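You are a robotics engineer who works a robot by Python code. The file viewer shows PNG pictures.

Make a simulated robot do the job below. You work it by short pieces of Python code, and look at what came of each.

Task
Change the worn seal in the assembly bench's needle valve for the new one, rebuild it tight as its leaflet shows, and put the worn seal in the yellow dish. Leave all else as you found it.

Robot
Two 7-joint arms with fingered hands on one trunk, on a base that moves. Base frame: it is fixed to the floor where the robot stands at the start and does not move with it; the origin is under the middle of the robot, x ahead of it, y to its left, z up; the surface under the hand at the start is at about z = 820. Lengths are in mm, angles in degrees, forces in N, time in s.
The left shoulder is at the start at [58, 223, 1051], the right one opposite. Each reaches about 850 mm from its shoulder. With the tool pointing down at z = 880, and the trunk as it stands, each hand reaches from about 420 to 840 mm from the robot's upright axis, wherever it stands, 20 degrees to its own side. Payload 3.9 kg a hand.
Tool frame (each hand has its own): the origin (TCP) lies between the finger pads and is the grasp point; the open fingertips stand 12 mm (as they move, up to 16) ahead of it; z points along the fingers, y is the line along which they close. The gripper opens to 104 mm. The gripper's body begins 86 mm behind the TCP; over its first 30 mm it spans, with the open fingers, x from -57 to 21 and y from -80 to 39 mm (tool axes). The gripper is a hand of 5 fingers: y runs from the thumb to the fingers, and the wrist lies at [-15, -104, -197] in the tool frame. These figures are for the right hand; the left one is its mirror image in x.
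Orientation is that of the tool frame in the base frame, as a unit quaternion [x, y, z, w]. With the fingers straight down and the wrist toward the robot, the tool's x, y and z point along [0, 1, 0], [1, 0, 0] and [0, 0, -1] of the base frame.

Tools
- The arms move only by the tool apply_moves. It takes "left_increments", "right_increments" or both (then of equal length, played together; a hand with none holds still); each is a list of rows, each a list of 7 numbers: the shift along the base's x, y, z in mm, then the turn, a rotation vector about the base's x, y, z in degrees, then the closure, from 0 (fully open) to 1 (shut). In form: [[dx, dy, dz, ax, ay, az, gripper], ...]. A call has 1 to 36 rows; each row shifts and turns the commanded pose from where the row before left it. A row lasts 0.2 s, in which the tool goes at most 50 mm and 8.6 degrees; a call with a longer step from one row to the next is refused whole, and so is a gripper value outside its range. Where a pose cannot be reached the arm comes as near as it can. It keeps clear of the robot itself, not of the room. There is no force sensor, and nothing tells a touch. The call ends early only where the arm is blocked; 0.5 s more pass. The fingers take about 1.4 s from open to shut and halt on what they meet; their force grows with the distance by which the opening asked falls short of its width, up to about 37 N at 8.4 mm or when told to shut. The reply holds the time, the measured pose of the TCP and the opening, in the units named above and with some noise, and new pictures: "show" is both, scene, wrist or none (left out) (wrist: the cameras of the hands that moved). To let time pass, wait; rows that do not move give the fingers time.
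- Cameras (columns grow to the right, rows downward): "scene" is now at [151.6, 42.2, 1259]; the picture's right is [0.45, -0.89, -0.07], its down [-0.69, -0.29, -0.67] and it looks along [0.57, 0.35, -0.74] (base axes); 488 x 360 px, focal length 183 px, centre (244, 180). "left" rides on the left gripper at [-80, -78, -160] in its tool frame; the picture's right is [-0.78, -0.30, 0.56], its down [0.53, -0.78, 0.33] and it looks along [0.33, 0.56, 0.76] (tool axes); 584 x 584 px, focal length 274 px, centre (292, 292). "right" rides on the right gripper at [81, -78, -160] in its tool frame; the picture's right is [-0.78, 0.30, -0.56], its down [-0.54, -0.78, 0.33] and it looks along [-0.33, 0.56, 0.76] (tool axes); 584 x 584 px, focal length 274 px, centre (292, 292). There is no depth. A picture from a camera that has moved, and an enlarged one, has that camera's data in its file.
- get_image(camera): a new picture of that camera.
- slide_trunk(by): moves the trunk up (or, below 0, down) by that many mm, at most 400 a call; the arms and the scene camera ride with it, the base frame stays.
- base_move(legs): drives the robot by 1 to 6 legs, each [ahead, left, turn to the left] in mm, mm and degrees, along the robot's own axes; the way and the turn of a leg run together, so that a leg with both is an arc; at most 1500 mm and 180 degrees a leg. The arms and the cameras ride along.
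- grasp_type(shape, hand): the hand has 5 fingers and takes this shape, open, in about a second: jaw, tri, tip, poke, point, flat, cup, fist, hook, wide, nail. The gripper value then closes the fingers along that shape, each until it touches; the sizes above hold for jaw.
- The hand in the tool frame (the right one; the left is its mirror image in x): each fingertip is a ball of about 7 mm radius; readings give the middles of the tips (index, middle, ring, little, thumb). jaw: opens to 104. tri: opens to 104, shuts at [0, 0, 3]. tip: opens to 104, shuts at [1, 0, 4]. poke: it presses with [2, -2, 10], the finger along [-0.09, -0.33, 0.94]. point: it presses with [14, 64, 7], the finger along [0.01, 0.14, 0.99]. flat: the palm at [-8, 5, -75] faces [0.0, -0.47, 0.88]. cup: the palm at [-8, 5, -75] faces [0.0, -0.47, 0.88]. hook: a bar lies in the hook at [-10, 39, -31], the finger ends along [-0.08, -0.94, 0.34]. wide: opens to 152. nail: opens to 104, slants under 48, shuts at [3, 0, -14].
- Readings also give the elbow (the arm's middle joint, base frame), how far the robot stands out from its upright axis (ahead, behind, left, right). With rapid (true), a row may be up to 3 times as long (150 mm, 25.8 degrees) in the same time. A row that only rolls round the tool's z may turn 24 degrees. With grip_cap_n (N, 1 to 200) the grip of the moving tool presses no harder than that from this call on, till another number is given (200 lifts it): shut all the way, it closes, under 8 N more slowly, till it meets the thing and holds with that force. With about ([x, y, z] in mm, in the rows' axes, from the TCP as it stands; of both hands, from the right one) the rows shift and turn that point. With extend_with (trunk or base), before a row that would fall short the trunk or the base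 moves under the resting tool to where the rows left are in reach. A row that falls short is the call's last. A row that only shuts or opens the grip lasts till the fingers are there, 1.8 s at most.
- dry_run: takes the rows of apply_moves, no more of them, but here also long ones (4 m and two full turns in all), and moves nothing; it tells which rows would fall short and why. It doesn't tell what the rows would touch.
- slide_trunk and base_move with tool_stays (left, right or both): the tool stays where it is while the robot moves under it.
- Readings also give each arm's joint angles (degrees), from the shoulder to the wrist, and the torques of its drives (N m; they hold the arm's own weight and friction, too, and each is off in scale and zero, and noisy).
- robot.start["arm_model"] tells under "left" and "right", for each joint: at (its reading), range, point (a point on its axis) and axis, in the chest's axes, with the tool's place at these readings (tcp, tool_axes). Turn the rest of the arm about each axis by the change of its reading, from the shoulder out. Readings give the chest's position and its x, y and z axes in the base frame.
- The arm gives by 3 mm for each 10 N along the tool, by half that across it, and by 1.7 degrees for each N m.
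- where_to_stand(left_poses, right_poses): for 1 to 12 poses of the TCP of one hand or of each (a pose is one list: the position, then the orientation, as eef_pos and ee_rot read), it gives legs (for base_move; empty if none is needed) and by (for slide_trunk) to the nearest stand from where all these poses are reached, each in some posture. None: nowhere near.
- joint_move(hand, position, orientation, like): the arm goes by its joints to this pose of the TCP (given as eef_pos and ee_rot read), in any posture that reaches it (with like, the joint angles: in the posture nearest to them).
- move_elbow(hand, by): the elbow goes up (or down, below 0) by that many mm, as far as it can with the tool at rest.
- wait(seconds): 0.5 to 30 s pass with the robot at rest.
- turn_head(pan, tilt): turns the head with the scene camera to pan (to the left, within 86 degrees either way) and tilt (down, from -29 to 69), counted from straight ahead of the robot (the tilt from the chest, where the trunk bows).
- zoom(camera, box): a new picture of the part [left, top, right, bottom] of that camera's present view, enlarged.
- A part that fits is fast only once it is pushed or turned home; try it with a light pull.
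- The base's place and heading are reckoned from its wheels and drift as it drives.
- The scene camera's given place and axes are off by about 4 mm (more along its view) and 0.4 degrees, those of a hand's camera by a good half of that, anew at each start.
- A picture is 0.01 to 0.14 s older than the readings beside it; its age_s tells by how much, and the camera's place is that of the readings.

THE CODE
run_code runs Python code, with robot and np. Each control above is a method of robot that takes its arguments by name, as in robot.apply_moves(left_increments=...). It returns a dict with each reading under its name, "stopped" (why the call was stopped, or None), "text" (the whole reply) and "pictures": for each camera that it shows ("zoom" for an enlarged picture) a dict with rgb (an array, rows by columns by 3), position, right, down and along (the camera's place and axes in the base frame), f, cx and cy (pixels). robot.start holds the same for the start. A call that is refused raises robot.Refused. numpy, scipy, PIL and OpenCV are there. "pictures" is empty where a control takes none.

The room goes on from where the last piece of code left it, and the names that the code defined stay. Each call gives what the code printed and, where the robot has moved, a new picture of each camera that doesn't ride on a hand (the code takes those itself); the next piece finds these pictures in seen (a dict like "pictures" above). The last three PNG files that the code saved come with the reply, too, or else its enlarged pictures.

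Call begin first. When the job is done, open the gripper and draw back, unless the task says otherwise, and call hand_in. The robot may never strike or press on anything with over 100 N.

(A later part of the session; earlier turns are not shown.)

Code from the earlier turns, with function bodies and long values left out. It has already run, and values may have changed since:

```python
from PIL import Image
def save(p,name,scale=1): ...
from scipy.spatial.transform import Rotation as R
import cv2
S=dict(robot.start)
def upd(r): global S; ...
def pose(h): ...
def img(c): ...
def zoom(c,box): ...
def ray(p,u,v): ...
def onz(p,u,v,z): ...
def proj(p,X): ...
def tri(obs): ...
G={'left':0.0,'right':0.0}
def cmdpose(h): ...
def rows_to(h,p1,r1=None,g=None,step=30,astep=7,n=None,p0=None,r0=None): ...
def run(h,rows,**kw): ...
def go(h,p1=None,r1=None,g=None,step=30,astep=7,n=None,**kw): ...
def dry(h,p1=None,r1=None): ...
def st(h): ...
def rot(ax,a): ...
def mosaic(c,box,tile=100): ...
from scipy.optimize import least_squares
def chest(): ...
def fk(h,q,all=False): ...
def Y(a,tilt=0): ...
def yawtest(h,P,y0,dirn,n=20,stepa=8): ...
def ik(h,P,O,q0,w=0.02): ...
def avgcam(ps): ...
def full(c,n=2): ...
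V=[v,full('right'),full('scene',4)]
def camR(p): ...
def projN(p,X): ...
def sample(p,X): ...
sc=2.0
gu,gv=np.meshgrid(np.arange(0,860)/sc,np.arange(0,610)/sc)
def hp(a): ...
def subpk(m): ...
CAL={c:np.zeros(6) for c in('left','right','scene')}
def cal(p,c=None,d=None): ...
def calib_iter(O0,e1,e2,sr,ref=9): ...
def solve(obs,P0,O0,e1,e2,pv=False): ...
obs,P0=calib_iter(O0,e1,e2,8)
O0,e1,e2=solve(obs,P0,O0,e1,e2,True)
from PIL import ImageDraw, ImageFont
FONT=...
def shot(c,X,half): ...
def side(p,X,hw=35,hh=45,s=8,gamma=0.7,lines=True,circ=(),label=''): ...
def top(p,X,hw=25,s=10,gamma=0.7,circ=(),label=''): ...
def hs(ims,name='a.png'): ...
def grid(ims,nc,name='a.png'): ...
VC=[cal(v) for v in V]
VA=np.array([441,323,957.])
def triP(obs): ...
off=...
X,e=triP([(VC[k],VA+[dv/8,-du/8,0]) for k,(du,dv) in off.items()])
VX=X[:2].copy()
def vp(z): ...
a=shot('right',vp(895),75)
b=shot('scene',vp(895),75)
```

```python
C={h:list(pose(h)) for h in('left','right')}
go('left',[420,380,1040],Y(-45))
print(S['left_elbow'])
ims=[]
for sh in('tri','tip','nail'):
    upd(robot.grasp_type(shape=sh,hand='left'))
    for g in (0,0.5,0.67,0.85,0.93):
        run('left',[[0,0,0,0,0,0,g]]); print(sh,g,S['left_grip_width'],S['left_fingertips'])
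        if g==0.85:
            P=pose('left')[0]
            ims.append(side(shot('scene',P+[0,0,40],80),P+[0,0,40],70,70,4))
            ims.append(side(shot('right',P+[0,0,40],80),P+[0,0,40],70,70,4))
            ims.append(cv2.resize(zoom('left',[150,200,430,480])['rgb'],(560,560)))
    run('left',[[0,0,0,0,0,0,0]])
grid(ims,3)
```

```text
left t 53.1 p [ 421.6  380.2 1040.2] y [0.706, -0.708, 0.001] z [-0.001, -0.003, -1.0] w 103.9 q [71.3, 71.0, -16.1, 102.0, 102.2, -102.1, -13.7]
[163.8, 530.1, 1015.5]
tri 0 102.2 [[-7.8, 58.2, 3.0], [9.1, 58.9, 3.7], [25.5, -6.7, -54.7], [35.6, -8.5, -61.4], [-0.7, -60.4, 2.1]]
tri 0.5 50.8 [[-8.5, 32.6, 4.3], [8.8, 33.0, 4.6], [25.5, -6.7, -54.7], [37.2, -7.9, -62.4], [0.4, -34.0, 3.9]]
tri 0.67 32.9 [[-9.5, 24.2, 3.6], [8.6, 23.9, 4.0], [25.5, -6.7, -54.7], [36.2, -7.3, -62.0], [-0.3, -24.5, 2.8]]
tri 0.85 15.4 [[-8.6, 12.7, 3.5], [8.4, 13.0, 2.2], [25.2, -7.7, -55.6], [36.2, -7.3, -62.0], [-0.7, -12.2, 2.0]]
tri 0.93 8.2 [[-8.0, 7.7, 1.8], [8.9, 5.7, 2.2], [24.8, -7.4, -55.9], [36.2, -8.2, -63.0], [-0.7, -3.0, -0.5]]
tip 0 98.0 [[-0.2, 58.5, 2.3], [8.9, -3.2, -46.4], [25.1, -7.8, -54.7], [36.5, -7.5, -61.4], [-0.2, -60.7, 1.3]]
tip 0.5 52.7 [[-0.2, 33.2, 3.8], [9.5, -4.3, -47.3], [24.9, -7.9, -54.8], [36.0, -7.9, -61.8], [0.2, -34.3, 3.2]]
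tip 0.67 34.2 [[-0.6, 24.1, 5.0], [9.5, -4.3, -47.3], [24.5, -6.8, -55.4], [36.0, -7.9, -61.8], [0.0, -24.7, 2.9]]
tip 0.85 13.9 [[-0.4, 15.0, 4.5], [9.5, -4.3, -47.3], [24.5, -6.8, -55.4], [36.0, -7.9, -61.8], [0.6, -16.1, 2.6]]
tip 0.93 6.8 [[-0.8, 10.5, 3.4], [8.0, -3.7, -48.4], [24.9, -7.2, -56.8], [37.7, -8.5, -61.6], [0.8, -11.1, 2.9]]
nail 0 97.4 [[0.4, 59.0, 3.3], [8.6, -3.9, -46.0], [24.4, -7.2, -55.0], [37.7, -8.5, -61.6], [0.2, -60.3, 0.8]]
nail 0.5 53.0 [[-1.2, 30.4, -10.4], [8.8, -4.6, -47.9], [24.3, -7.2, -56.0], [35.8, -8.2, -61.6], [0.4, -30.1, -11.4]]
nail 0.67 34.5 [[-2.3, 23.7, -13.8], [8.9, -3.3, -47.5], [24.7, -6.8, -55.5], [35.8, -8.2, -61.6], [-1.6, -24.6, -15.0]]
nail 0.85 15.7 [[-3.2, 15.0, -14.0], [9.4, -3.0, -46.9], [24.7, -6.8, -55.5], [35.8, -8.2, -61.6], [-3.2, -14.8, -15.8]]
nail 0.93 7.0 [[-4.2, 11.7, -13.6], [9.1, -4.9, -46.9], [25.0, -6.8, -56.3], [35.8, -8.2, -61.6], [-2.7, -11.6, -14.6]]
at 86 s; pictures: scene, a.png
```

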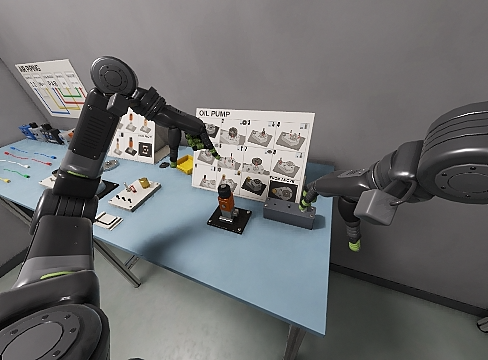

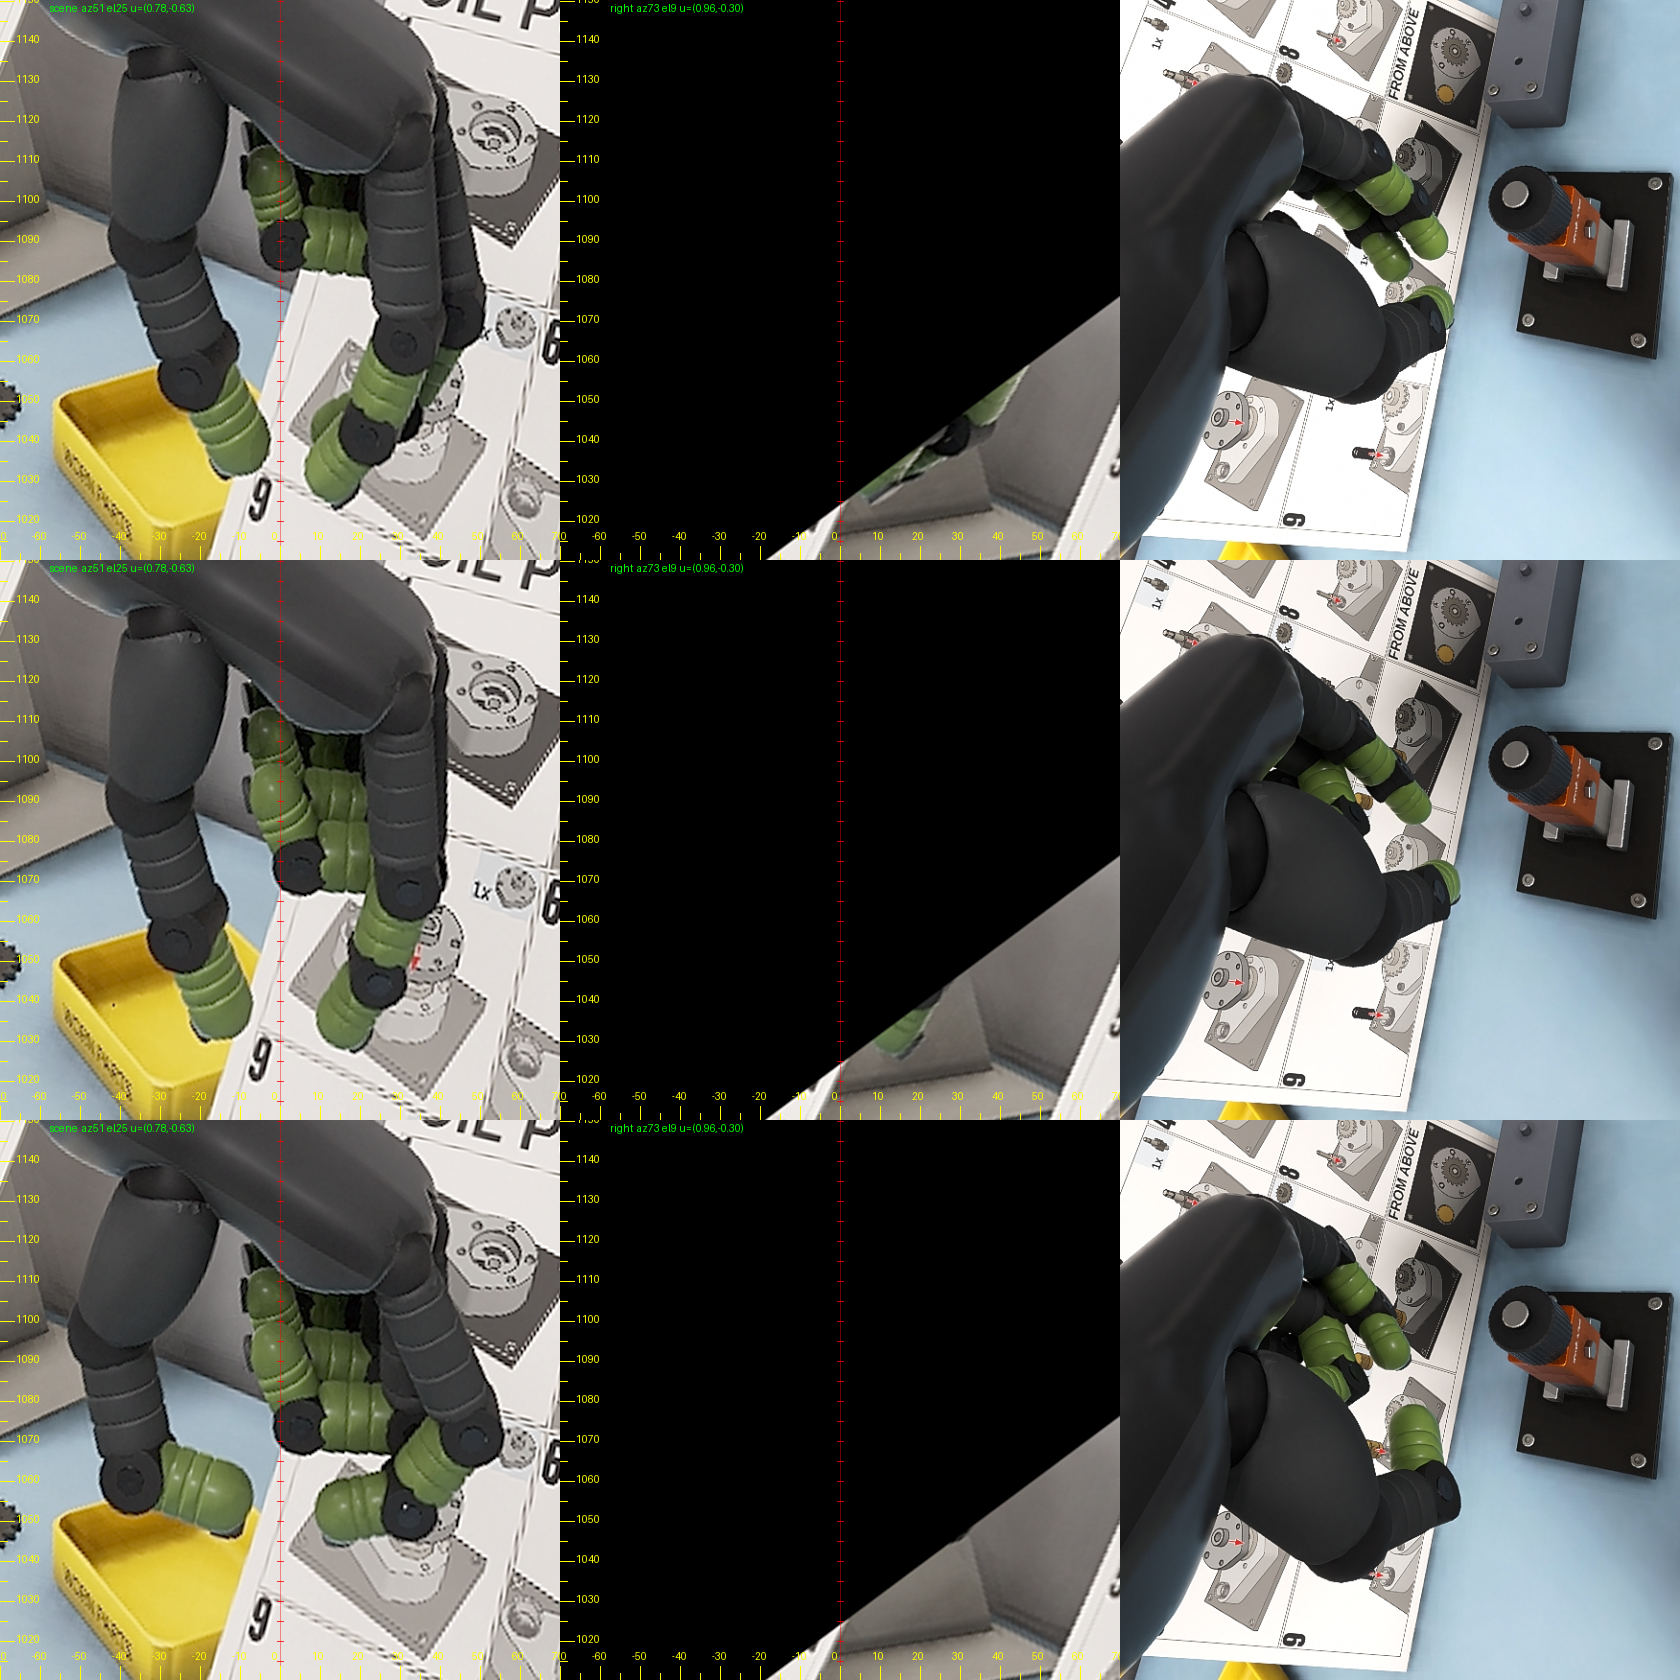

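```python
CP={h:pose(h)[0] for h in('left','right')}; CR={h:pose(h)[1] for h in('left','right')}
def run(h,rows,**kw):
    r=None
    for i in range(0,len(rows),36):
        ch=[[float(x) for x in row] for row in rows[i:i+36]]
        r=upd(robot.apply_moves(**{h+'_increments':ch},**kw))
        G[h]=ch[-1][6]
        for row in ch:
            CP[h]=CP[h]+np.array(row[:3]); CR[h]=R.from_rotvec(row[3:6],degrees=True)*CR[h]
        if r.get('stopped') or 'short' in r['text']:
            print(r['text'][:400]); CP[h],CR[h]=pose(h); r['stopped']=r.get('stopped') or 'short'; break
    return r
def yawof(O): m=O.as_matrix(); return np.degrees(np.arctan2(m[1,1],m[0,1]))
def st(h,tag=''):
    p,r=pose(h); m=r.as_matrix()
    print(tag,h[0],'t',S['clock'],'p',p,'yaw %.1f'%yawof(r),'z',np.round(m[:2,2],3).tolist(),'meas-cmd',p-CP[h],(r*CR[h].inv()).as_rotvec(degrees=True),'w',S[h+'_grip_width'])
def mv(h,P=None,O=None,g=None,step=25,astep=7,n=None,quiet=False,**kw):
    """in commanded coordinates"""
    r=run(h,rows_to(h,P,O,g,step,astep,n,p0=CP[h],r0=CR[h])+[[0]*6+[G[h] if g is None else g]],**kw)
    if not quiet: st(h)
    return r
def rel(h,d=(0,0,0),rv=(0,0,0),g=None,step=25,astep=7,n=None,quiet=False,**kw):
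    return mv(h,CP[h]+np.array(d,float),R.from_rotvec(rv,degrees=True)*CR[h],g,step,astep,n,quiet,**kw)
def fine(h,P,O,tol=0.35,atol=0.25,it=6,verbose=False):
    P=np.array(P,float)
    for i in range(it):
        p,r=pose(h); e=P-p; a=(O*r.inv()).as_rotvec(degrees=True)
        if verbose: print('  err',e,a)
        if np.linalg.norm(e)<tol and np.linalg.norm(a)<atol: break
        k=1 if i==0 else 0.8
        rr=rel(h,k*e,k*a,quiet=True)
        if rr['stopped']: break
    st(h,'fine%d'%i)
def grip(h,g,cap=None):
    kw={} if cap is None else dict(grip_cap_n=cap)
    r=run(h,[[0]*6+[g]],**kw); print('grip',g,'w',S[h+'_grip_width'],[S[h+'_fingertips'][i] for i in (0,1,4)]); return r
upd(robot.grasp_type(shape='tri',hand='left')); G['left']=0
upd(robot.move_elbow(hand='left',by=90)); print(S['left_joint angles'],S['left_elbow'])
mv('left',vp(985),Y(-45),g=0.4)
fine('left',vp(985),Y(-45),verbose=True)
print(S['left_joint angles'],S['left_elbow'])
mv('left',CP['left'],Y(-90))
fine('left',vp(985),Y(-90),verbose=True)
print(S['left_joint angles'],S['left_elbow'])
for i in range(6):
    rel('left',rv=(0,0,20))
print(S['left_joint angles'],S['left_elbow'])
```

```text
[150.7, 82.0, -112.6, 102.1, 117.2, -82.0, -20.8] [101.3, 545.4, 1097.4]
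 l t 91.3 p [439.4 323.  984.2] yaw -45.0 z [0.007, -0.006] meas-cmd [-1.8 -0.9 -0.8] [-0.3 -0.4  0. ] w 62.0
  err [1.8 0.9 0.8] [ 0.3  0.4 -0. ]
  err [-1.1  2.1 -0.7] [-0.3  0.   0.1]
  err [ 0.8 -0.8 -1. ] [-0.3 -0.1 -0. ]
  err [-1.4 -2.1  1. ] [0.1 0.  0.1]
  err [-1.8  1.2  0. ] [0.1 0.  0.1]
  err [ 0.  -0.2  0.3] [-0.1 -0.  -0.1]
fine5 l t 94.8 p [441.5 323.8 985.7] yaw -44.9 z [-0.003, 0.003] meas-cmd [ 1.1 -1.3  0.2] [ 0.2 -0.1  0.1] w 62.1
[146.5, 78.9, -119.1, 110.7, 113.0, -67.7, -14.5] [118.1, 542.2, 1106.8]
 l t 96.8 p [441.1 323.8 985.5] yaw -90.1 z [0.004, -0.008] meas-cmd [ 0.7 -1.3  0. ] [-0.5 -0.2 -0.1] w 62.1
  err [ 0.1  0.1 -0.5] [0.5 0.2 0.1]
  err [0.2 0.1 0.4] [-0.1 -0.1  0. ]
  err [-0.1 -0.4 -0.1] [-0.1 -0.1  0. ]
  err [-1.3 -0.3 -0.6] [-0.1 -0.1  0. ]
  err [0.7 0.6 0.8] [-0.1 -0.1  0. ]
  err [-0.3 -0.9  0.7] [0.2 0.5 0. ]
fine5 l t 100.4 p [440.6 323.1 986.5] yaw -90.1 z [0.0, 0.002] meas-cmd [ 0.6 -1.4  0.6] [-0.2 -0.2 -0.2] w 62.1
[132.8, 68.7, -112.0, 92.6, 136.0, -84.4, -66.3] [171.5, 521.6, 1131.5]
 l t 101.6 p [442.3 322.6 987.4] yaw -69.7 z [-0.005, 0.003] meas-cmd [ 2.3 -1.9  1.5] [ 0.  -0.   0.2] w 62.1
 l t 102.6 p [440.7 323.3 986.2] yaw -50.1 z [-0.004, -0.001] meas-cmd [ 0.7 -1.2  0.3] [-0.1 -0.1 -0.2] w 62.1
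 l t 104.1 p [441.  324.5 986.2] yaw -29.7 z [-0.005, -0.003] meas-cmd [ 1.  -0.   0.3] [-0.1 -0.1  0.1] w 62.1
 l t 105.1 p [439.6 324.4 985.4] yaw -9.9 z [-0.003, -0.003] meas-cmd [-0.4 -0.1 -0.5] [ 0.  -0.1 -0. ] w 62.1
 l t 106.3 p [439.4 325.2 986.4] yaw 10.1 z [0.003, -0.003] meas-cmd [-0.6  0.7  0.5] [ 0.1 -0.4  0. ] w 62.1
 l t 107.2 p [441.6 326.1 983.9] yaw 30.4 z [-0.002, -0.003] meas-cmd [ 1.6  1.6 -2. ] [ 0.1 -0.   0.3] w 62.1
[140.6, 69.1, -113.3, 126.8, 74.6, -91.3, 84.0] [155.2, 524.6, 1152.5]
at 107 s; pictures: scene
```

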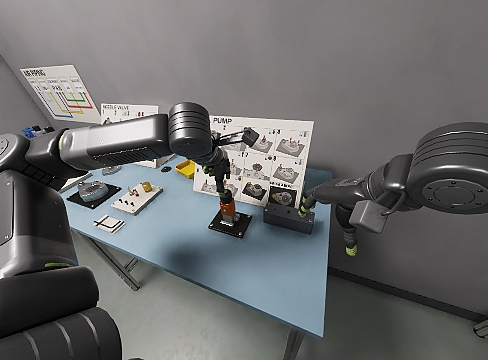

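```python
mv('left',vp(995),Y(-45)); print(S['left_joint angles'])
for i in range(5):
    rel('left',(0,0,-10),step=2.5); print(S['left_joint angles'],S['chest position'])
    rel('left',(0,0,10),quiet=True)
for i in range(8):
    rel('left',(0,0,-1.5))
for i in range(6):
    rel('left',(0.4,0,0))
print(S['left_joint angles'])
```

```text
l t 109.8 p [443.6 323.8 994.9] yaw -45.1 z [0.006, 0.0] meas-cmd [ 2.4 -0.1 -0.1] [ 0.  -0.4 -0.1] w 62.1
[134.8, 79.3, -107.4, 110.1, 111.1, -68.8, -14.2]
 l t 110.9 p [442.9 323.6 983.4] yaw -45.0 z [0.007, 0.003] meas-cmd [ 1.7 -0.3 -1.6] [ 0.2 -0.4  0. ] w 62.1
[133.7, 79.9, -107.8, 111.1, 110.1, -67.5, -14.1] [12.8, 1.3, 1072.0]
 l t 112.8 p [441.2 322.4 982.9] yaw -45.0 z [0.007, 0.005] meas-cmd [-0.  -1.5 -2.1] [ 0.3 -0.4  0. ] w 62.1
[133.0, 80.1, -105.1, 111.3, 110.2, -68.9, -13.5] [14.7, 0.9, 1065.1]
 l t 115.0 p [441.3 323.5 983.6] yaw -44.8 z [0.005, 0.004] meas-cmd [ 0.1 -0.4 -1.4] [ 0.2 -0.3  0.2] w 62.1
[132.9, 80.2, -102.7, 111.2, 110.6, -70.5, -13.0] [19.1, 1.0, 1058.2]
 l t 116.8 p [442.7 324.9 984.2] yaw -45.0 z [0.008, 0.001] meas-cmd [ 1.5  1.  -0.8] [ 0.1 -0.5  0. ] w 62.1
[132.3, 80.2, -102.1, 111.0, 110.5, -70.5, -13.2] [19.1, 1.0, 1058.2]
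 l t 118.7 p [442.1 323.4 983.8] yaw -45.0 z [0.005, 0.004] meas-cmd [ 0.9 -0.5 -1.2] [ 0.2 -0.3  0. ] w 62.1
[131.8, 80.2, -101.5, 111.1, 110.4, -70.7, -13.0] [19.2, 1.0, 1058.2]
 l t 120.1 p [441.4 324.3 991. ] yaw -44.8 z [0.006, 0.002] meas-cmd [ 0.2  0.4 -2.5] [ 0.1 -0.3  0.2] w 62.1
 l t 120.6 p [441.9 322.8 990.2] yaw -45.1 z [0.007, 0.003] meas-cmd [ 0.7 -1.1 -1.8] [ 0.2 -0.4 -0.1] w 62.1
 l t 121.1 p [442.8 324.2 989.6] yaw -44.8 z [0.008, 0.001] meas-cmd [ 1.6  0.3 -0.9] [ 0.1 -0.5  0.2] w 62.1
 l t 121.9 p [442.2 322.9 989.1] yaw -44.8 z [0.008, 0.001] meas-cmd [ 1.  -1.   0.1] [ 0.1 -0.5  0.2] w 62.1
 l t 122.5 p [442.  323.4 986. ] yaw -44.8 z [0.008, 0.001] meas-cmd [ 0.8 -0.5 -1.5] [ 0.1 -0.5  0.2] w 62.1
 l t 123.1 p [441.6 323.7 984.7] yaw -45.0 z [0.004, 0.002] meas-cmd [ 0.4 -0.2 -1.3] [ 0.1 -0.2  0. ] w 62.1
 l t 123.6 p [441.8 323.4 984.3] yaw -45.0 z [0.007, 0.003] meas-cmd [ 0.6 -0.5 -0.2] [ 0.2 -0.4  0. ] w 62.1
 l t 124.1 p [443.3 323.9 981.4] yaw -45.0 z [0.006, 0.002] meas-cmd [ 2.1 -0.  -1.6] [ 0.1 -0.3  0. ] w 62.1
 l t 124.6 p [443.2 323.9 981.4] yaw -45.0 z [0.006, 0.0] meas-cmd [ 1.6 -0.  -1.6] [ 0.  -0.4  0. ] w 62.1
 l t 125.1 p [443.2 323.9 981.5] yaw -45.0 z [0.006, 0.0] meas-cmd [ 1.2 -0.  -1.5] [ 0.  -0.4  0. ] w 62.1
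 l t 125.8 p [443.2 322.9 982.3] yaw -45.1 z [0.009, 0.004] meas-cmd [ 0.8 -1.  -0.7] [ 0.2 -0.5 -0.1] w 62.1
 l t 126.3 p [443.5 323.4 981.8] yaw -45.0 z [0.004, -0.0] meas-cmd [ 0.7 -0.5 -1.2] [-0.  -0.3  0. ] w 62.1
 l t 126.8 p [443.5 323.3 981.9] yaw -45.0 z [0.006, 0.0] meas-cmd [ 0.3 -0.6 -1.1] [ 0.  -0.4  0. ] w 62.1
 l t 127.3 p [443.5 323.3 981.9] yaw -45.0 z [0.006, 0.0] meas-cmd [-0.1 -0.6 -1.1] [ 0.  -0.4  0. ] w 62.1
[130.9, 80.3, -100.8, 111.1, 110.2, -70.5, -13.1]
at 127 s; pictures: scene
```

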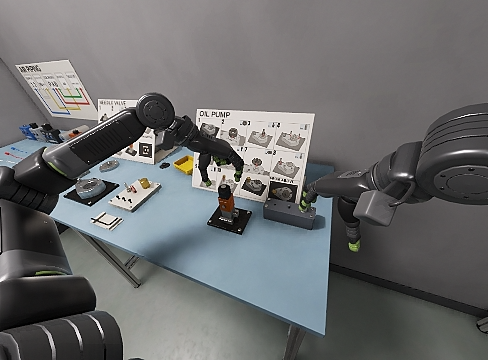

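```python
def views(X,cams=('right','scene','left'),hw=35,hh=45,s=7,name='a.png',circ=(),gamma=0.7):
    global LAST
    LAST={c:shot(c,X,max(hw*1.3,hh)) for c in cams}
    ims=[side(LAST[c],X,hw,hh,s,circ=circ,gamma=gamma) for c in cams]
    if name: hs(ims,name)
    return ims
mv('left',vp(985),Y(-90),g=0.42)
mv('left',vp(943)+[0,0,0],Y(-90),step=8)
fine('left',vp(943),Y(-90),tol=0.8,atol=0.5,it=4)
views(vp(935));
```

```text
l t 129.4 p [441.6 323.  984.9] yaw -90.0 z [-0.002, -0.004] meas-cmd [ 0.4 -0.9 -0.1] [-0.2  0.1 -0. ] w 60.9
 l t 130.9 p [442.9 323.8 940.6] yaw -89.9 z [-0.002, -0.004] meas-cmd [ 1.7 -0.1 -2.4] [-0.2  0.1  0.1] w 60.9
fine3 l t 133.3 p [442.2 325.8 944.4] yaw -89.9 z [0.004, -0.002] meas-cmd [ 1.4  0.8 -1.2] [-0.3 -0.4  0.2] w 60.9
at 133 s; pictures: scene, a.png
```

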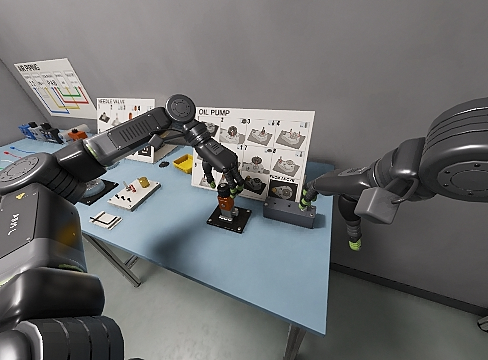

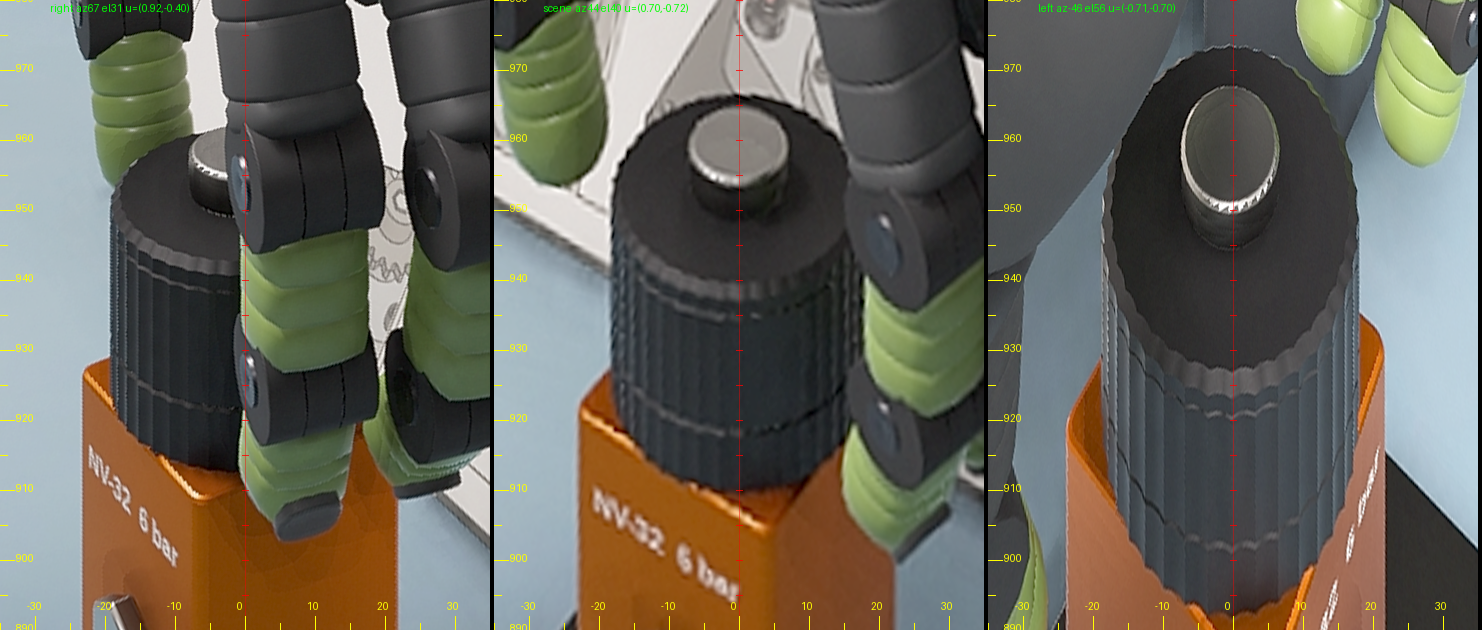

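```python
BI=np.array([-0.6,0.3,0.5])  # command bias
mv('left',vp(943)+BI,Y(-90))
grip('left',1.0); st('left'); print(S['left_joint torques'])
i1=views(vp(935),name=None,s=6)
for k in range(3):
    rel('left',(0,0,0.05),(0,0,8),astep=4); print(S['left_joint torques'])
i2=views(vp(935),name=None,s=6)
grid(i1+i2,3)
```

```text
l t 133.8 p [441.8 323.6 941.2] yaw -90.0 z [0.002, -0.002] meas-cmd [ 1.2 -0.6 -2.3] [-0.1 -0.1 -0. ] w 60.9
grip 1.0 w 22.8 [[-9.2, 20.0, 3.9], [7.6, 17.8, 3.6], [-0.6, -22.3, 3.3]]
 l t 135.9 p [443.4 324.4 941.2] yaw -89.9 z [0.004, -0.004] meas-cmd [ 2.8  0.2 -2.3] [-0.2 -0.2  0.1] w 22.8
[13.6, -5.22, 5.72, 0.07, 0.69, -0.18, 0.15]
 l t 137.2 p [443.6 324.3 941.4] yaw -82.0 z [0.004, -0.002] meas-cmd [ 3.   0.1 -2.1] [-0.1 -0.2  0. ] w 21.6
[11.89, -3.78, 5.68, 0.32, 0.6, -0.17, 0.18]
 l t 138.2 p [440.4 323.3 942.3] yaw -74.1 z [0.005, -0.003] meas-cmd [-0.2 -0.9 -1.3] [-0.2 -0.3 -0.1] w 21.4
[11.96, -4.34, 5.67, -1.4, -0.03, 0.26, 0.1]
 l t 139.2 p [440.6 323.4 942.3] yaw -66.1 z [0.01, -0.008] meas-cmd [-0.  -0.8 -1.3] [-0.5 -0.6 -0.1] w 20.5
[12.41, -4.81, 5.66, -1.18, -0.05, 0.27, 0.13]
at 139 s; pictures: scene, a.png
```

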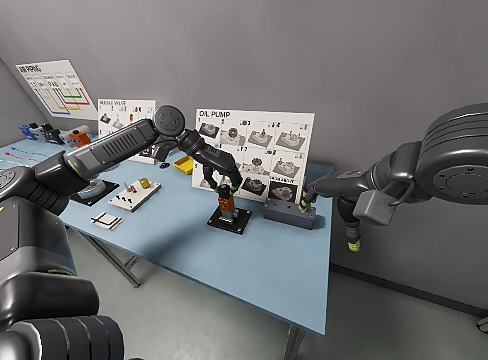

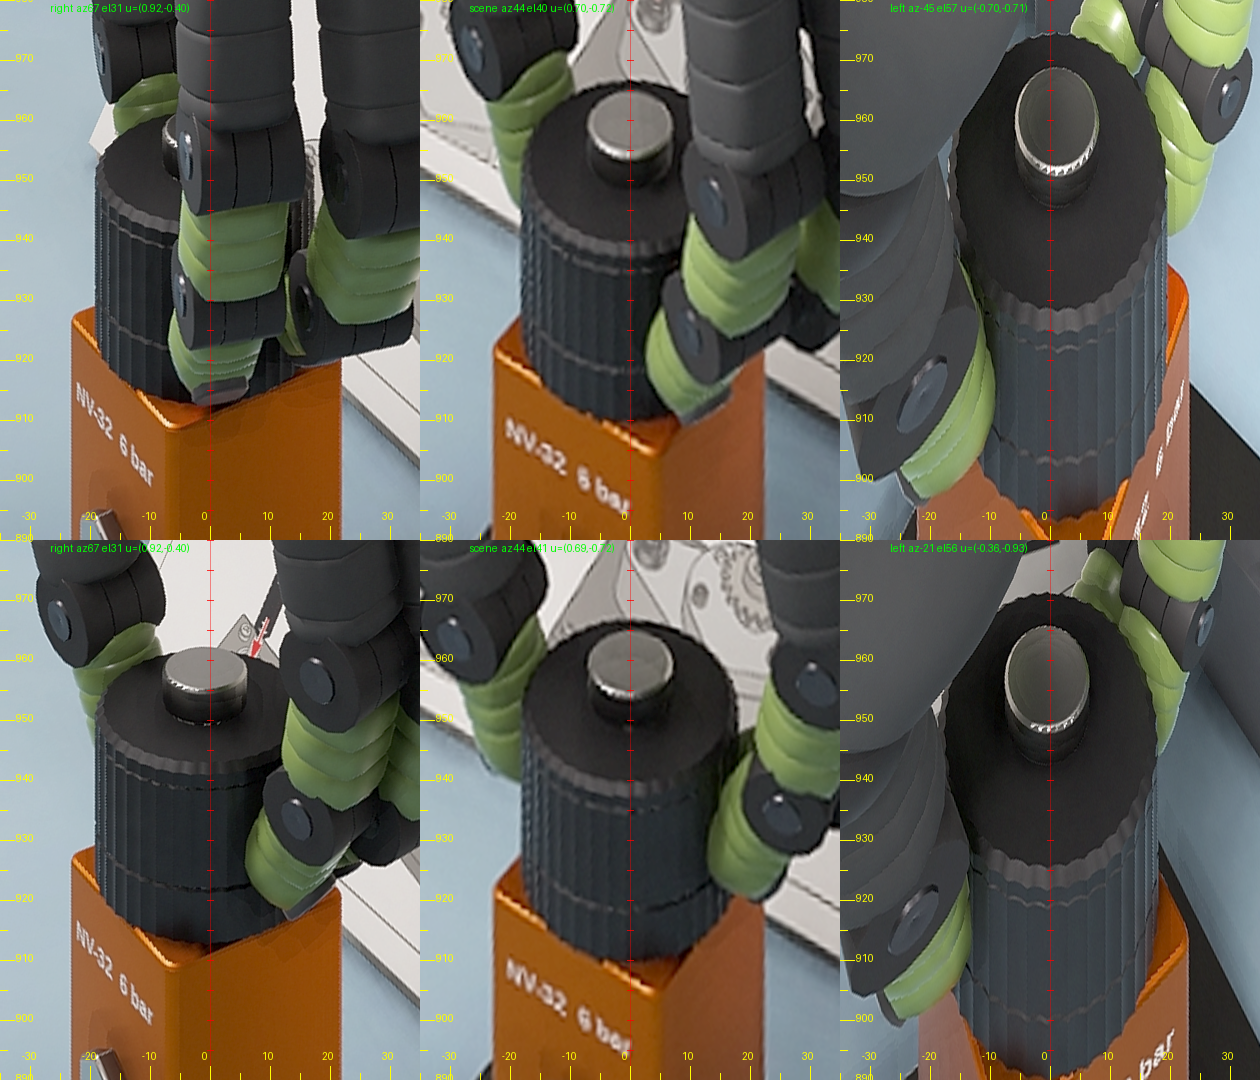

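```python
ims=[]
for k in range(4):
    rel('left',(0,0,0.2),(0,0,29),astep=6); print(S['left_joint torques'],S['left_joint angles'])
    ims.append(side(shot('right',vp(940),35),vp(940),28,28,7)); ims.append(side(shot('left',vp(940),35),vp(940),28,28,7))
grid(ims[::2]+ims[1::2],4)
```

```text
l t 140.5 p [442.8 324.2 942.8] yaw -36.8 z [0.007, 0.004] meas-cmd [ 2.2 -0.  -1. ] [ 0.2 -0.4  0.2] w 21.1
[9.48, -4.87, 5.24, 0.38, 0.3, 0.29, 0.17] [122.2, 83.6, -97.3, 116.9, 100.6, -65.1, -2.9]
 l t 141.9 p [442.2 325.6 942.2] yaw -7.9 z [0.008, 0.007] meas-cmd [ 1.6  1.4 -1.8] [ 0.4 -0.4  0.1] w 21.1
[9.69, -5.77, 4.99, 0.92, 0.43, 0.37, 0.19] [122.1, 82.6, -95.6, 126.3, 79.6, -72.1, 38.1]
 l t 143.2 p [442.1 325.7 943.5] yaw 21.0 z [0.003, 0.005] meas-cmd [ 1.5  1.5 -0.7] [ 0.3 -0.2  0. ] w 21.1
[12.09, -6.86, 5.55, 0.06, -0.22, 0.79, 0.26] [121.6, 75.0, -97.1, 130.1, 67.7, -88.3, 74.7]
 l t 144.5 p [441.9 325.3 943.5] yaw 50.2 z [0.002, 0.006] meas-cmd [ 1.3  1.1 -0.9] [ 0.3 -0.1  0.2] w 21.1
[11.42, -5.79, 4.7, -0.47, -0.21, 0.62, 0.23] [119.6, 64.4, -96.7, 126.8, 68.4, -107.1, 105.5]
at 144 s; pictures: scene, a.png
```

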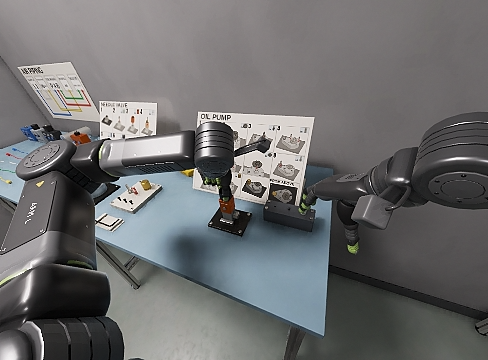

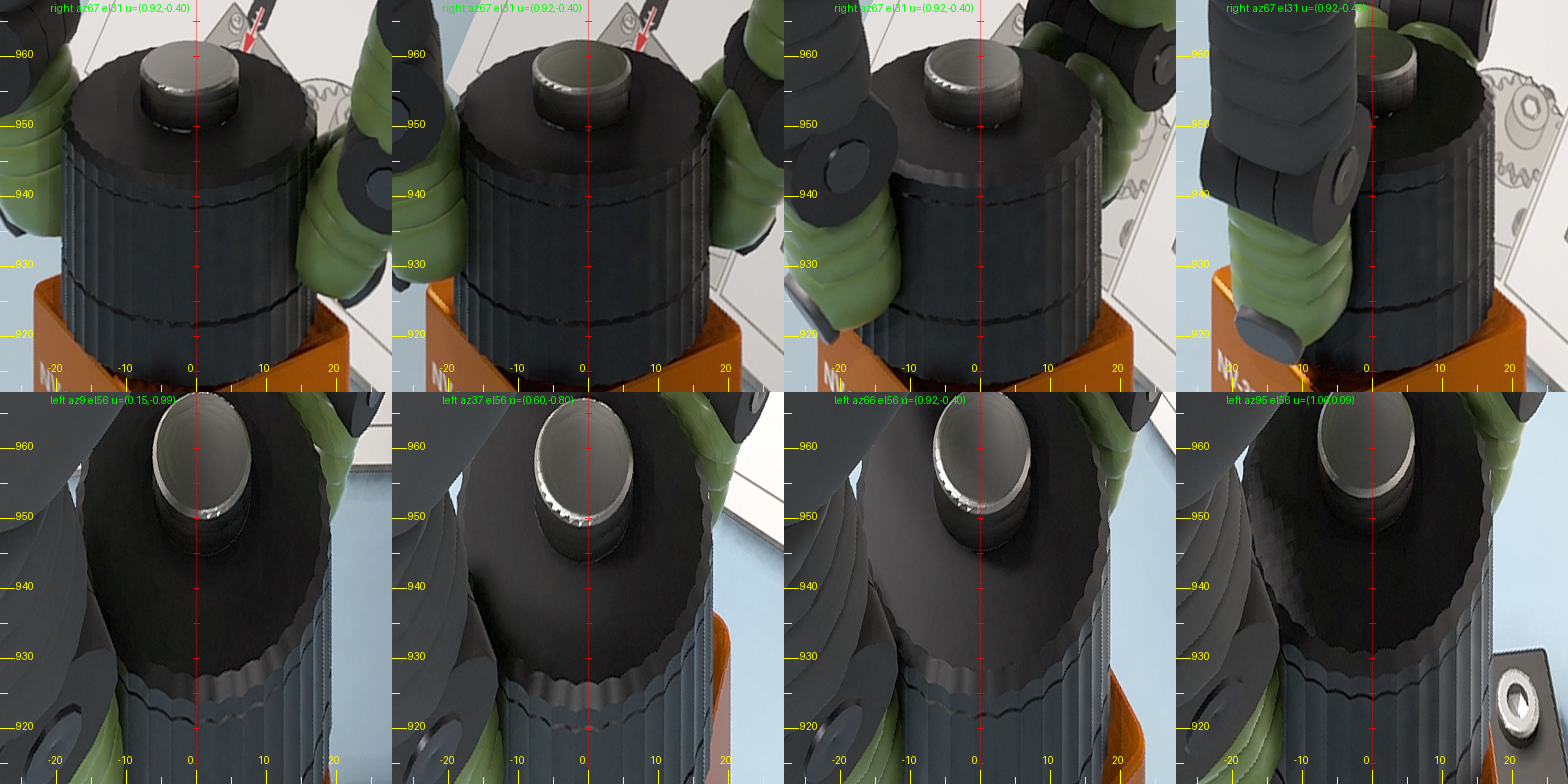

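```python
def capview(lbl=''): 
    return side(shot('right',vp(940),40),vp(940),28,34,6,label=lbl)
ims=[capview('140')]
rel('left',(0,0,3)); ims.append(capview('pull'))
hs(ims)
```

```text
l t 144.9 p [441.8 325.3 943.8] yaw 50.0 z [-0.004, 0.006] meas-cmd [ 1.2  1.1 -3.6] [0.3 0.2 0. ] w 20.9
at 145 s; pictures: scene, a.png
```

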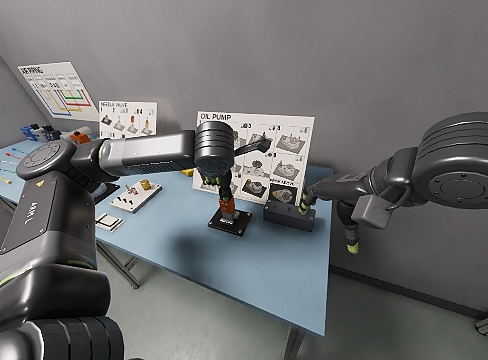

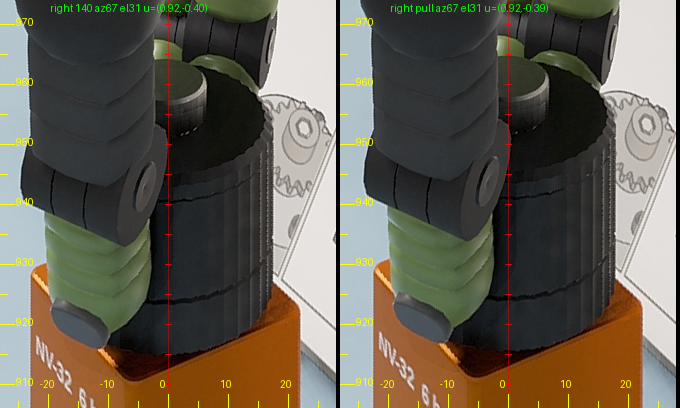

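```python
rel('left',(0,0,-3),quiet=True)
def stroke_off(z,y0,y1,gopen,rise,cap=None,P=None):
    run('left',[[0]*6+[gopen]])
    mv('left',vp(z)+BI,Y(y0),astep=8)
    grip('left',1.0,cap)
    rel('left',(0,0,rise),(0,0,y1-y0),astep=6)
stroke_off(943,-95,25,0.42,0.6)
ims=[capview('260')]
rel('left',(0,0,3.5)); ims.append(capview('pull'))
hs(ims)
```

```text
l t 151.5 p [440.7 322.1 942.3] yaw -95.2 z [0.008, -0.006] meas-cmd [ 0.1 -2.1 -1.2] [-0.4 -0.4 -0.2] w 59.3
grip 1.0 w 19.2 [[-17.7, 15.2, 3.4], [12.0, 14.4, 2.5], [4.0, -21.8, 1.6]]
 l t 158.5 p [441.  328.5 942. ] yaw 25.6 z [0.01, 0.008] meas-cmd [ 0.4  4.3 -2.1] [ 0.5 -0.6  0.6] w 21.0
 l t 159.0 p [440.9 328.4 942.4] yaw 25.4 z [0.0, 0.004] meas-cmd [ 0.3  4.2 -5.2] [ 0.3 -0.   0.4] w 21.0
at 159 s; pictures: scene, a.png
```

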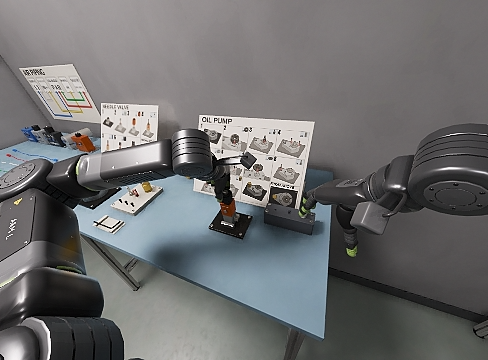

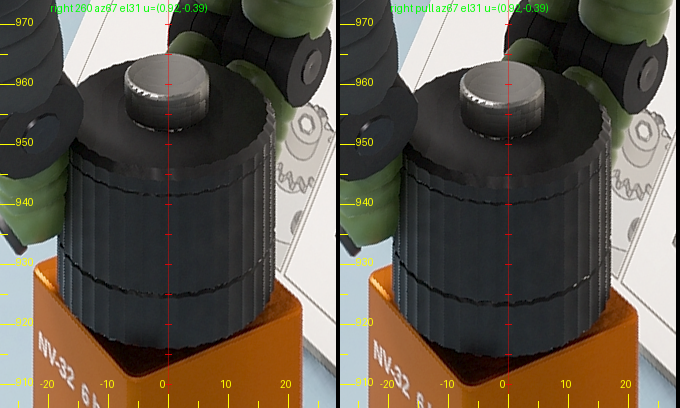

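```python
rel('left',(0,0,-3.5),quiet=True)
stroke_off(944,-95,25,0.42,0.6,cap=15)
ims=[capview('380')]
rel('left',(0,0,3.5)); ims.append(capview('pull'))
hs(ims)
```

```text
l t 165.8 p [441.2 324.8 944.4] yaw -95.0 z [-0.0, -0.006] meas-cmd [ 0.6  0.6 -0.1] [-0.3  0.  -0. ] w 60.8
grip 1.0 w 28.3 [[-10.3, 20.0, 3.8], [7.8, 20.0, 3.2], [0.6, -22.7, 3.1]]
 l t 172.3 p [441.2 325.  944.2] yaw 25.1 z [0.008, 0.005] meas-cmd [ 0.6  0.8 -0.9] [ 0.3 -0.4  0.1] w 26.6
 l t 172.7 p [441.3 325.  944.7] yaw 25.0 z [-0.003, 0.002] meas-cmd [ 0.7  0.8 -3.9] [0.1 0.2 0. ] w 26.7
at 173 s; pictures: scene, a.png
```

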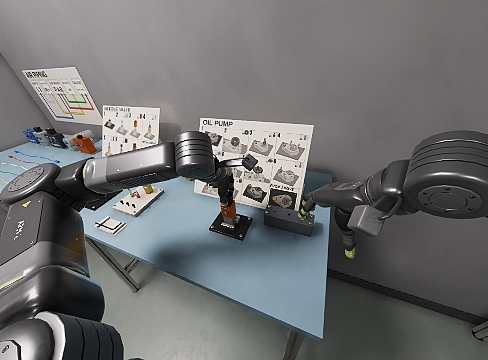

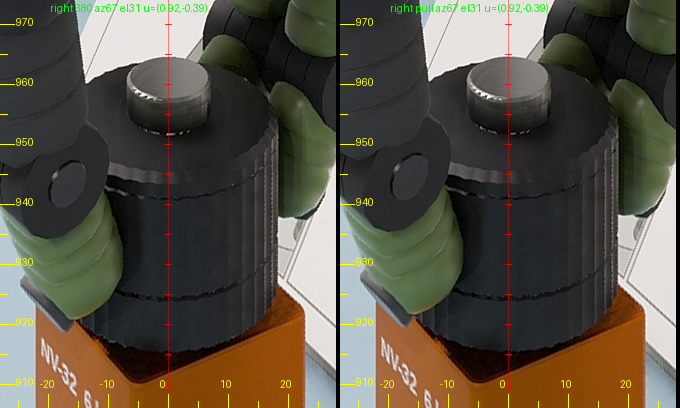

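```python
ims=[];tot=380
for k in range(3):
    rel('left',(0,0,-3.5),quiet=True)
    stroke_off(944.6+0.6*k,-95,25,0.42,0.6,cap=15); tot+=120
    z0=pose('left')[0][2]
    ims.append(capview(str(tot)))
    rel('left',(0,0,3.5)); ims.append(capview('pull'))
    print(S['chest position'])
    if pose('left')[0][2]-z0>1.6 or pose('left')[0][2]-CP['left'][2]>-2: break
hs(ims)
```

```text
l t 178.4 p [440.8 322.3 942.8] yaw -94.9 z [0.002, -0.006] meas-cmd [ 0.2 -1.9 -2.3] [-0.3 -0.1  0.1] w 60.7
grip 1.0 w 28.9 [[-9.3, 19.3, 4.0], [9.5, 19.5, 3.7], [0.1, -23.8, 3.5]]
 l t 184.5 p [440.5 324.  943.2] yaw 25.2 z [0.004, 0.002] meas-cmd [-0.1 -0.2 -2.5] [ 0.1 -0.2  0.2] w 27.6
 l t 184.9 p [440.6 324.2 943.7] yaw 24.9 z [0.002, 0.006] meas-cmd [-0.  -0.  -5.5] [ 0.4 -0.1 -0.1] w 27.5
[10.4, 1.8, 1082.3]
 l t 190.6 p [442.6 321.9 942.2] yaw -95.2 z [0.002, -0.006] meas-cmd [ 2.  -2.3 -3.5] [-0.3 -0.1 -0.2] w 60.5
grip 1.0 w 27.2 [[-9.2, 19.1, 4.1], [9.3, 17.4, 4.7], [0.1, -24.5, 2.8]]
 l t 197.0 p [441.4 324.6 942.6] yaw 25.2 z [0.003, 0.005] meas-cmd [ 0.8  0.4 -3.7] [ 0.3 -0.2  0.2] w 25.5
 l t 197.5 p [441.7 324.5 943. ] yaw 25.2 z [-0.003, 0.002] meas-cmd [ 1.1  0.3 -6.8] [0.1 0.2 0.2] w 25.4
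[8.3, 2.3, 1086.6]
 l t 203.2 p [441.9 323.6 943.6] yaw -95.0 z [0.002, -0.008] meas-cmd [ 1.3 -0.6 -2.7] [-0.5 -0.1 -0. ] w 60.6
grip 1.0 w 26.5 [[-8.7, 20.2, 3.6], [9.5, 18.9, 3.8], [-0.1, -23.2, 3.2]]
 l t 209.8 p [441.3 323.6 943.2] yaw 25.5 z [0.007, 0.003] meas-cmd [ 0.7 -0.6 -3.7] [ 0.2 -0.4  0.5] w 26.9
 l t 210.3 p [441.3 323.6 943.7] yaw 25.3 z [-0.001, 0.003] meas-cmd [ 0.7 -0.6 -6.7] [0.2 0.  0.3] w 26.6
[9.0, 2.0, 1086.7]
at 210 s; pictures: scene
```

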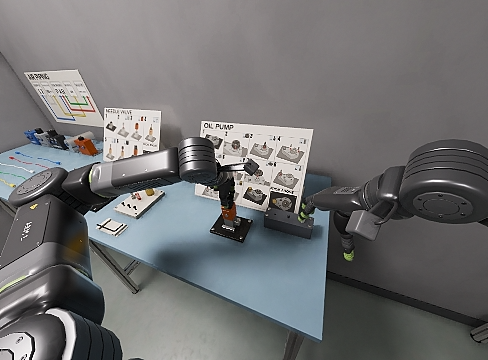

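View /workdir/runs/start0/a.png

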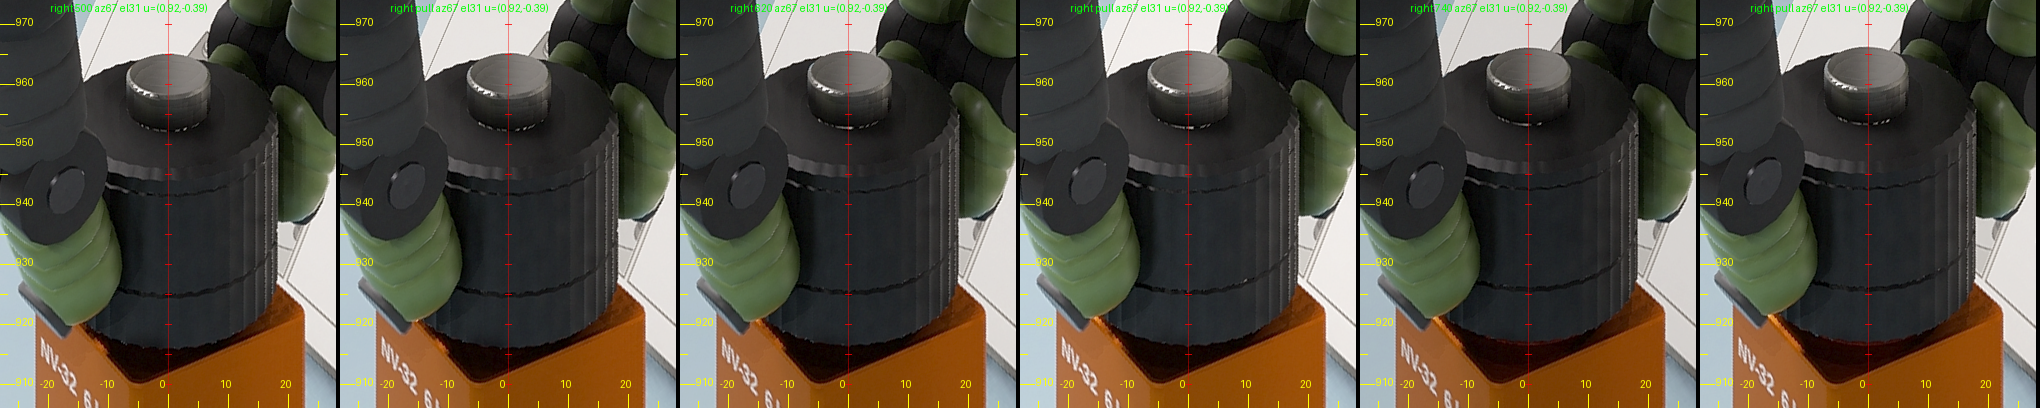

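```python
ims=[]
for k in range(2):
    rel('left',(0,0,-3.0),quiet=True)
    stroke_off(948+0.6*k,-95,25,0.42,0.6,cap=15); tot+=120
    z0=pose('left')[0][2]
    ims.append(capview(str(tot)))
    rel('left',(0,0,3.5)); ims.append(capview('pull'))
    print(S['chest position'])
    if pose('left')[0][2]-z0>1.4: break
hs(ims)
```

```text
l t 216.1 p [440.8 322.2 944.7] yaw -94.9 z [-0.002, -0.006] meas-cmd [ 0.2 -2.  -3.8] [-0.3  0.1  0.1] w 58.8
grip 1.0 w 29.5 [[-9.4, 19.3, 3.5], [8.5, 19.8, 3.7], [-0.7, -25.8, 3.1]]
 l t 222.3 p [442.3 324.  945.5] yaw 25.5 z [0.008, 0.002] meas-cmd [ 1.7 -0.2 -3.6] [ 0.1 -0.5  0.5] w 26.7
 l t 222.9 p [442.  324.3 946. ] yaw 25.4 z [0.003, 0.001] meas-cmd [ 1.4  0.1 -6.6] [ 0.  -0.2  0.4] w 26.3
[8.5, 2.6, 1085.7]
 l t 229.0 p [441.3 324.5 946.8] yaw -94.9 z [0.002, -0.006] meas-cmd [ 0.7  0.3 -2.3] [-0.3 -0.1  0.1] w 59.9
grip 1.0 w 29.8 [[-7.7, 20.8, 4.3], [9.5, 19.5, 4.1], [-0.2, -22.6, 2.9]]
 l t 235.1 p [441.  325.1 945.9] yaw 25.3 z [0.007, 0.007] meas-cmd [ 0.4  0.9 -3.8] [ 0.4 -0.4  0.3] w 25.9
 l t 235.6 p [440.8 325.5 946.4] yaw 25.5 z [0.002, 0.011] meas-cmd [ 0.2  1.3 -6.8] [ 0.6 -0.1  0.5] w 26.2
[8.0, 3.1, 1088.5]
at 236 s; pictures: scene, a.png
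```

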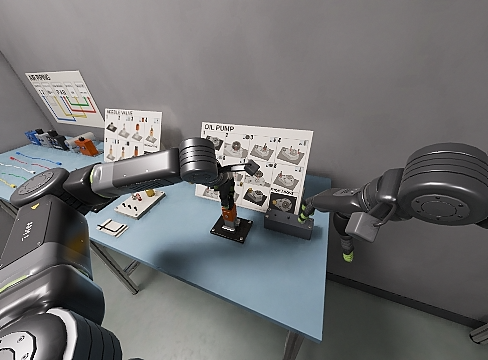

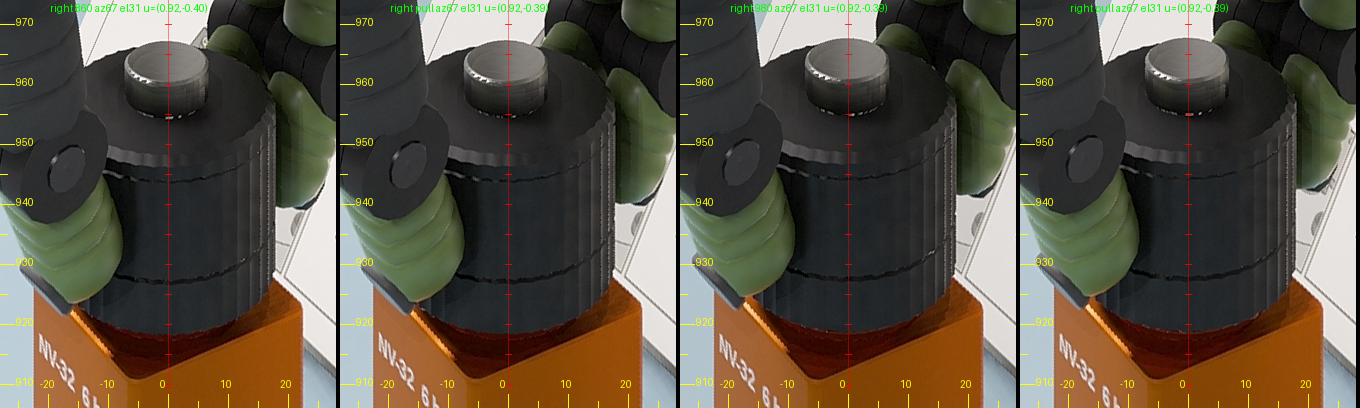

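```python
ims=[]
for k in range(2):
    rel('left',(0,0,-3.0),quiet=True)
    stroke_off(949.3+0.6*k,-95,25,0.42,0.6,cap=15); tot+=120
    z0=pose('left')[0][2]
    ims.append(capview(str(tot)))
    rel('left',(0,0,3.5)); ims.append(capview('pull'))
    if pose('left')[0][2]-z0>1.4: break
hs(ims)
```

```text
l t 241.3 p [440.  324.2 946. ] yaw -94.8 z [0.002, -0.004] meas-cmd [-0.6 -0.  -3.8] [-0.2 -0.1  0.2] w 61.7
grip 1.0 w 28.4 [[-8.8, 20.9, 4.1], [8.5, 20.2, 4.3], [-0.1, -23.5, 3.0]]
 l t 247.8 p [439.8 324.1 946. ] yaw 25.3 z [0.005, 0.004] meas-cmd [-0.8 -0.1 -4.4] [ 0.2 -0.3  0.3] w 28.2
 l t 248.2 p [441.2 323.6 948.2] yaw 25.3 z [0.0, 0.004] meas-cmd [ 0.6 -0.6 -5.7] [ 0.3 -0.   0.3] w 28.2
at 248 s; pictures: scene, a.png
```

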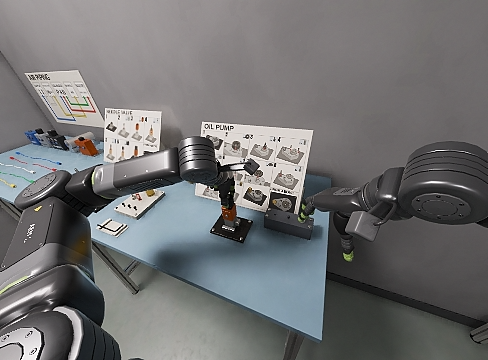

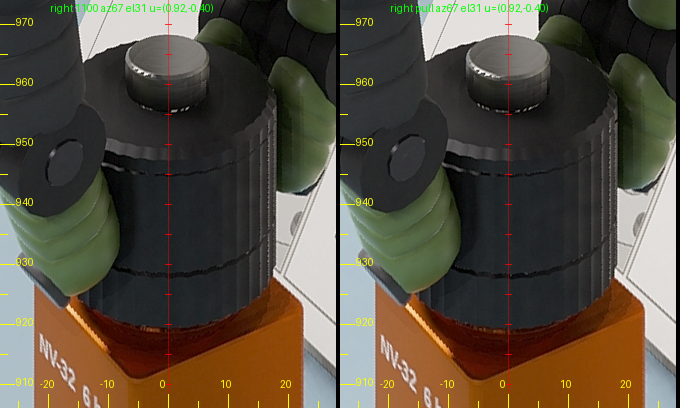

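```python
rel('left',(0,0,2)); ims=[capview('pull+2')]; print(S['left_joint torques'])
hs(ims)
```

```text
l t 248.7 p [441.3 323.6 948.6] yaw 25.3 z [-0.001, 0.006] meas-cmd [ 0.7 -0.6 -7.3] [0.3 0.1 0.3] w 28.1
[17.13, -1.46, 7.95, -0.57, -1.34, 0.9, 0.26]
at 249 s; pictures: scene, a.png
```

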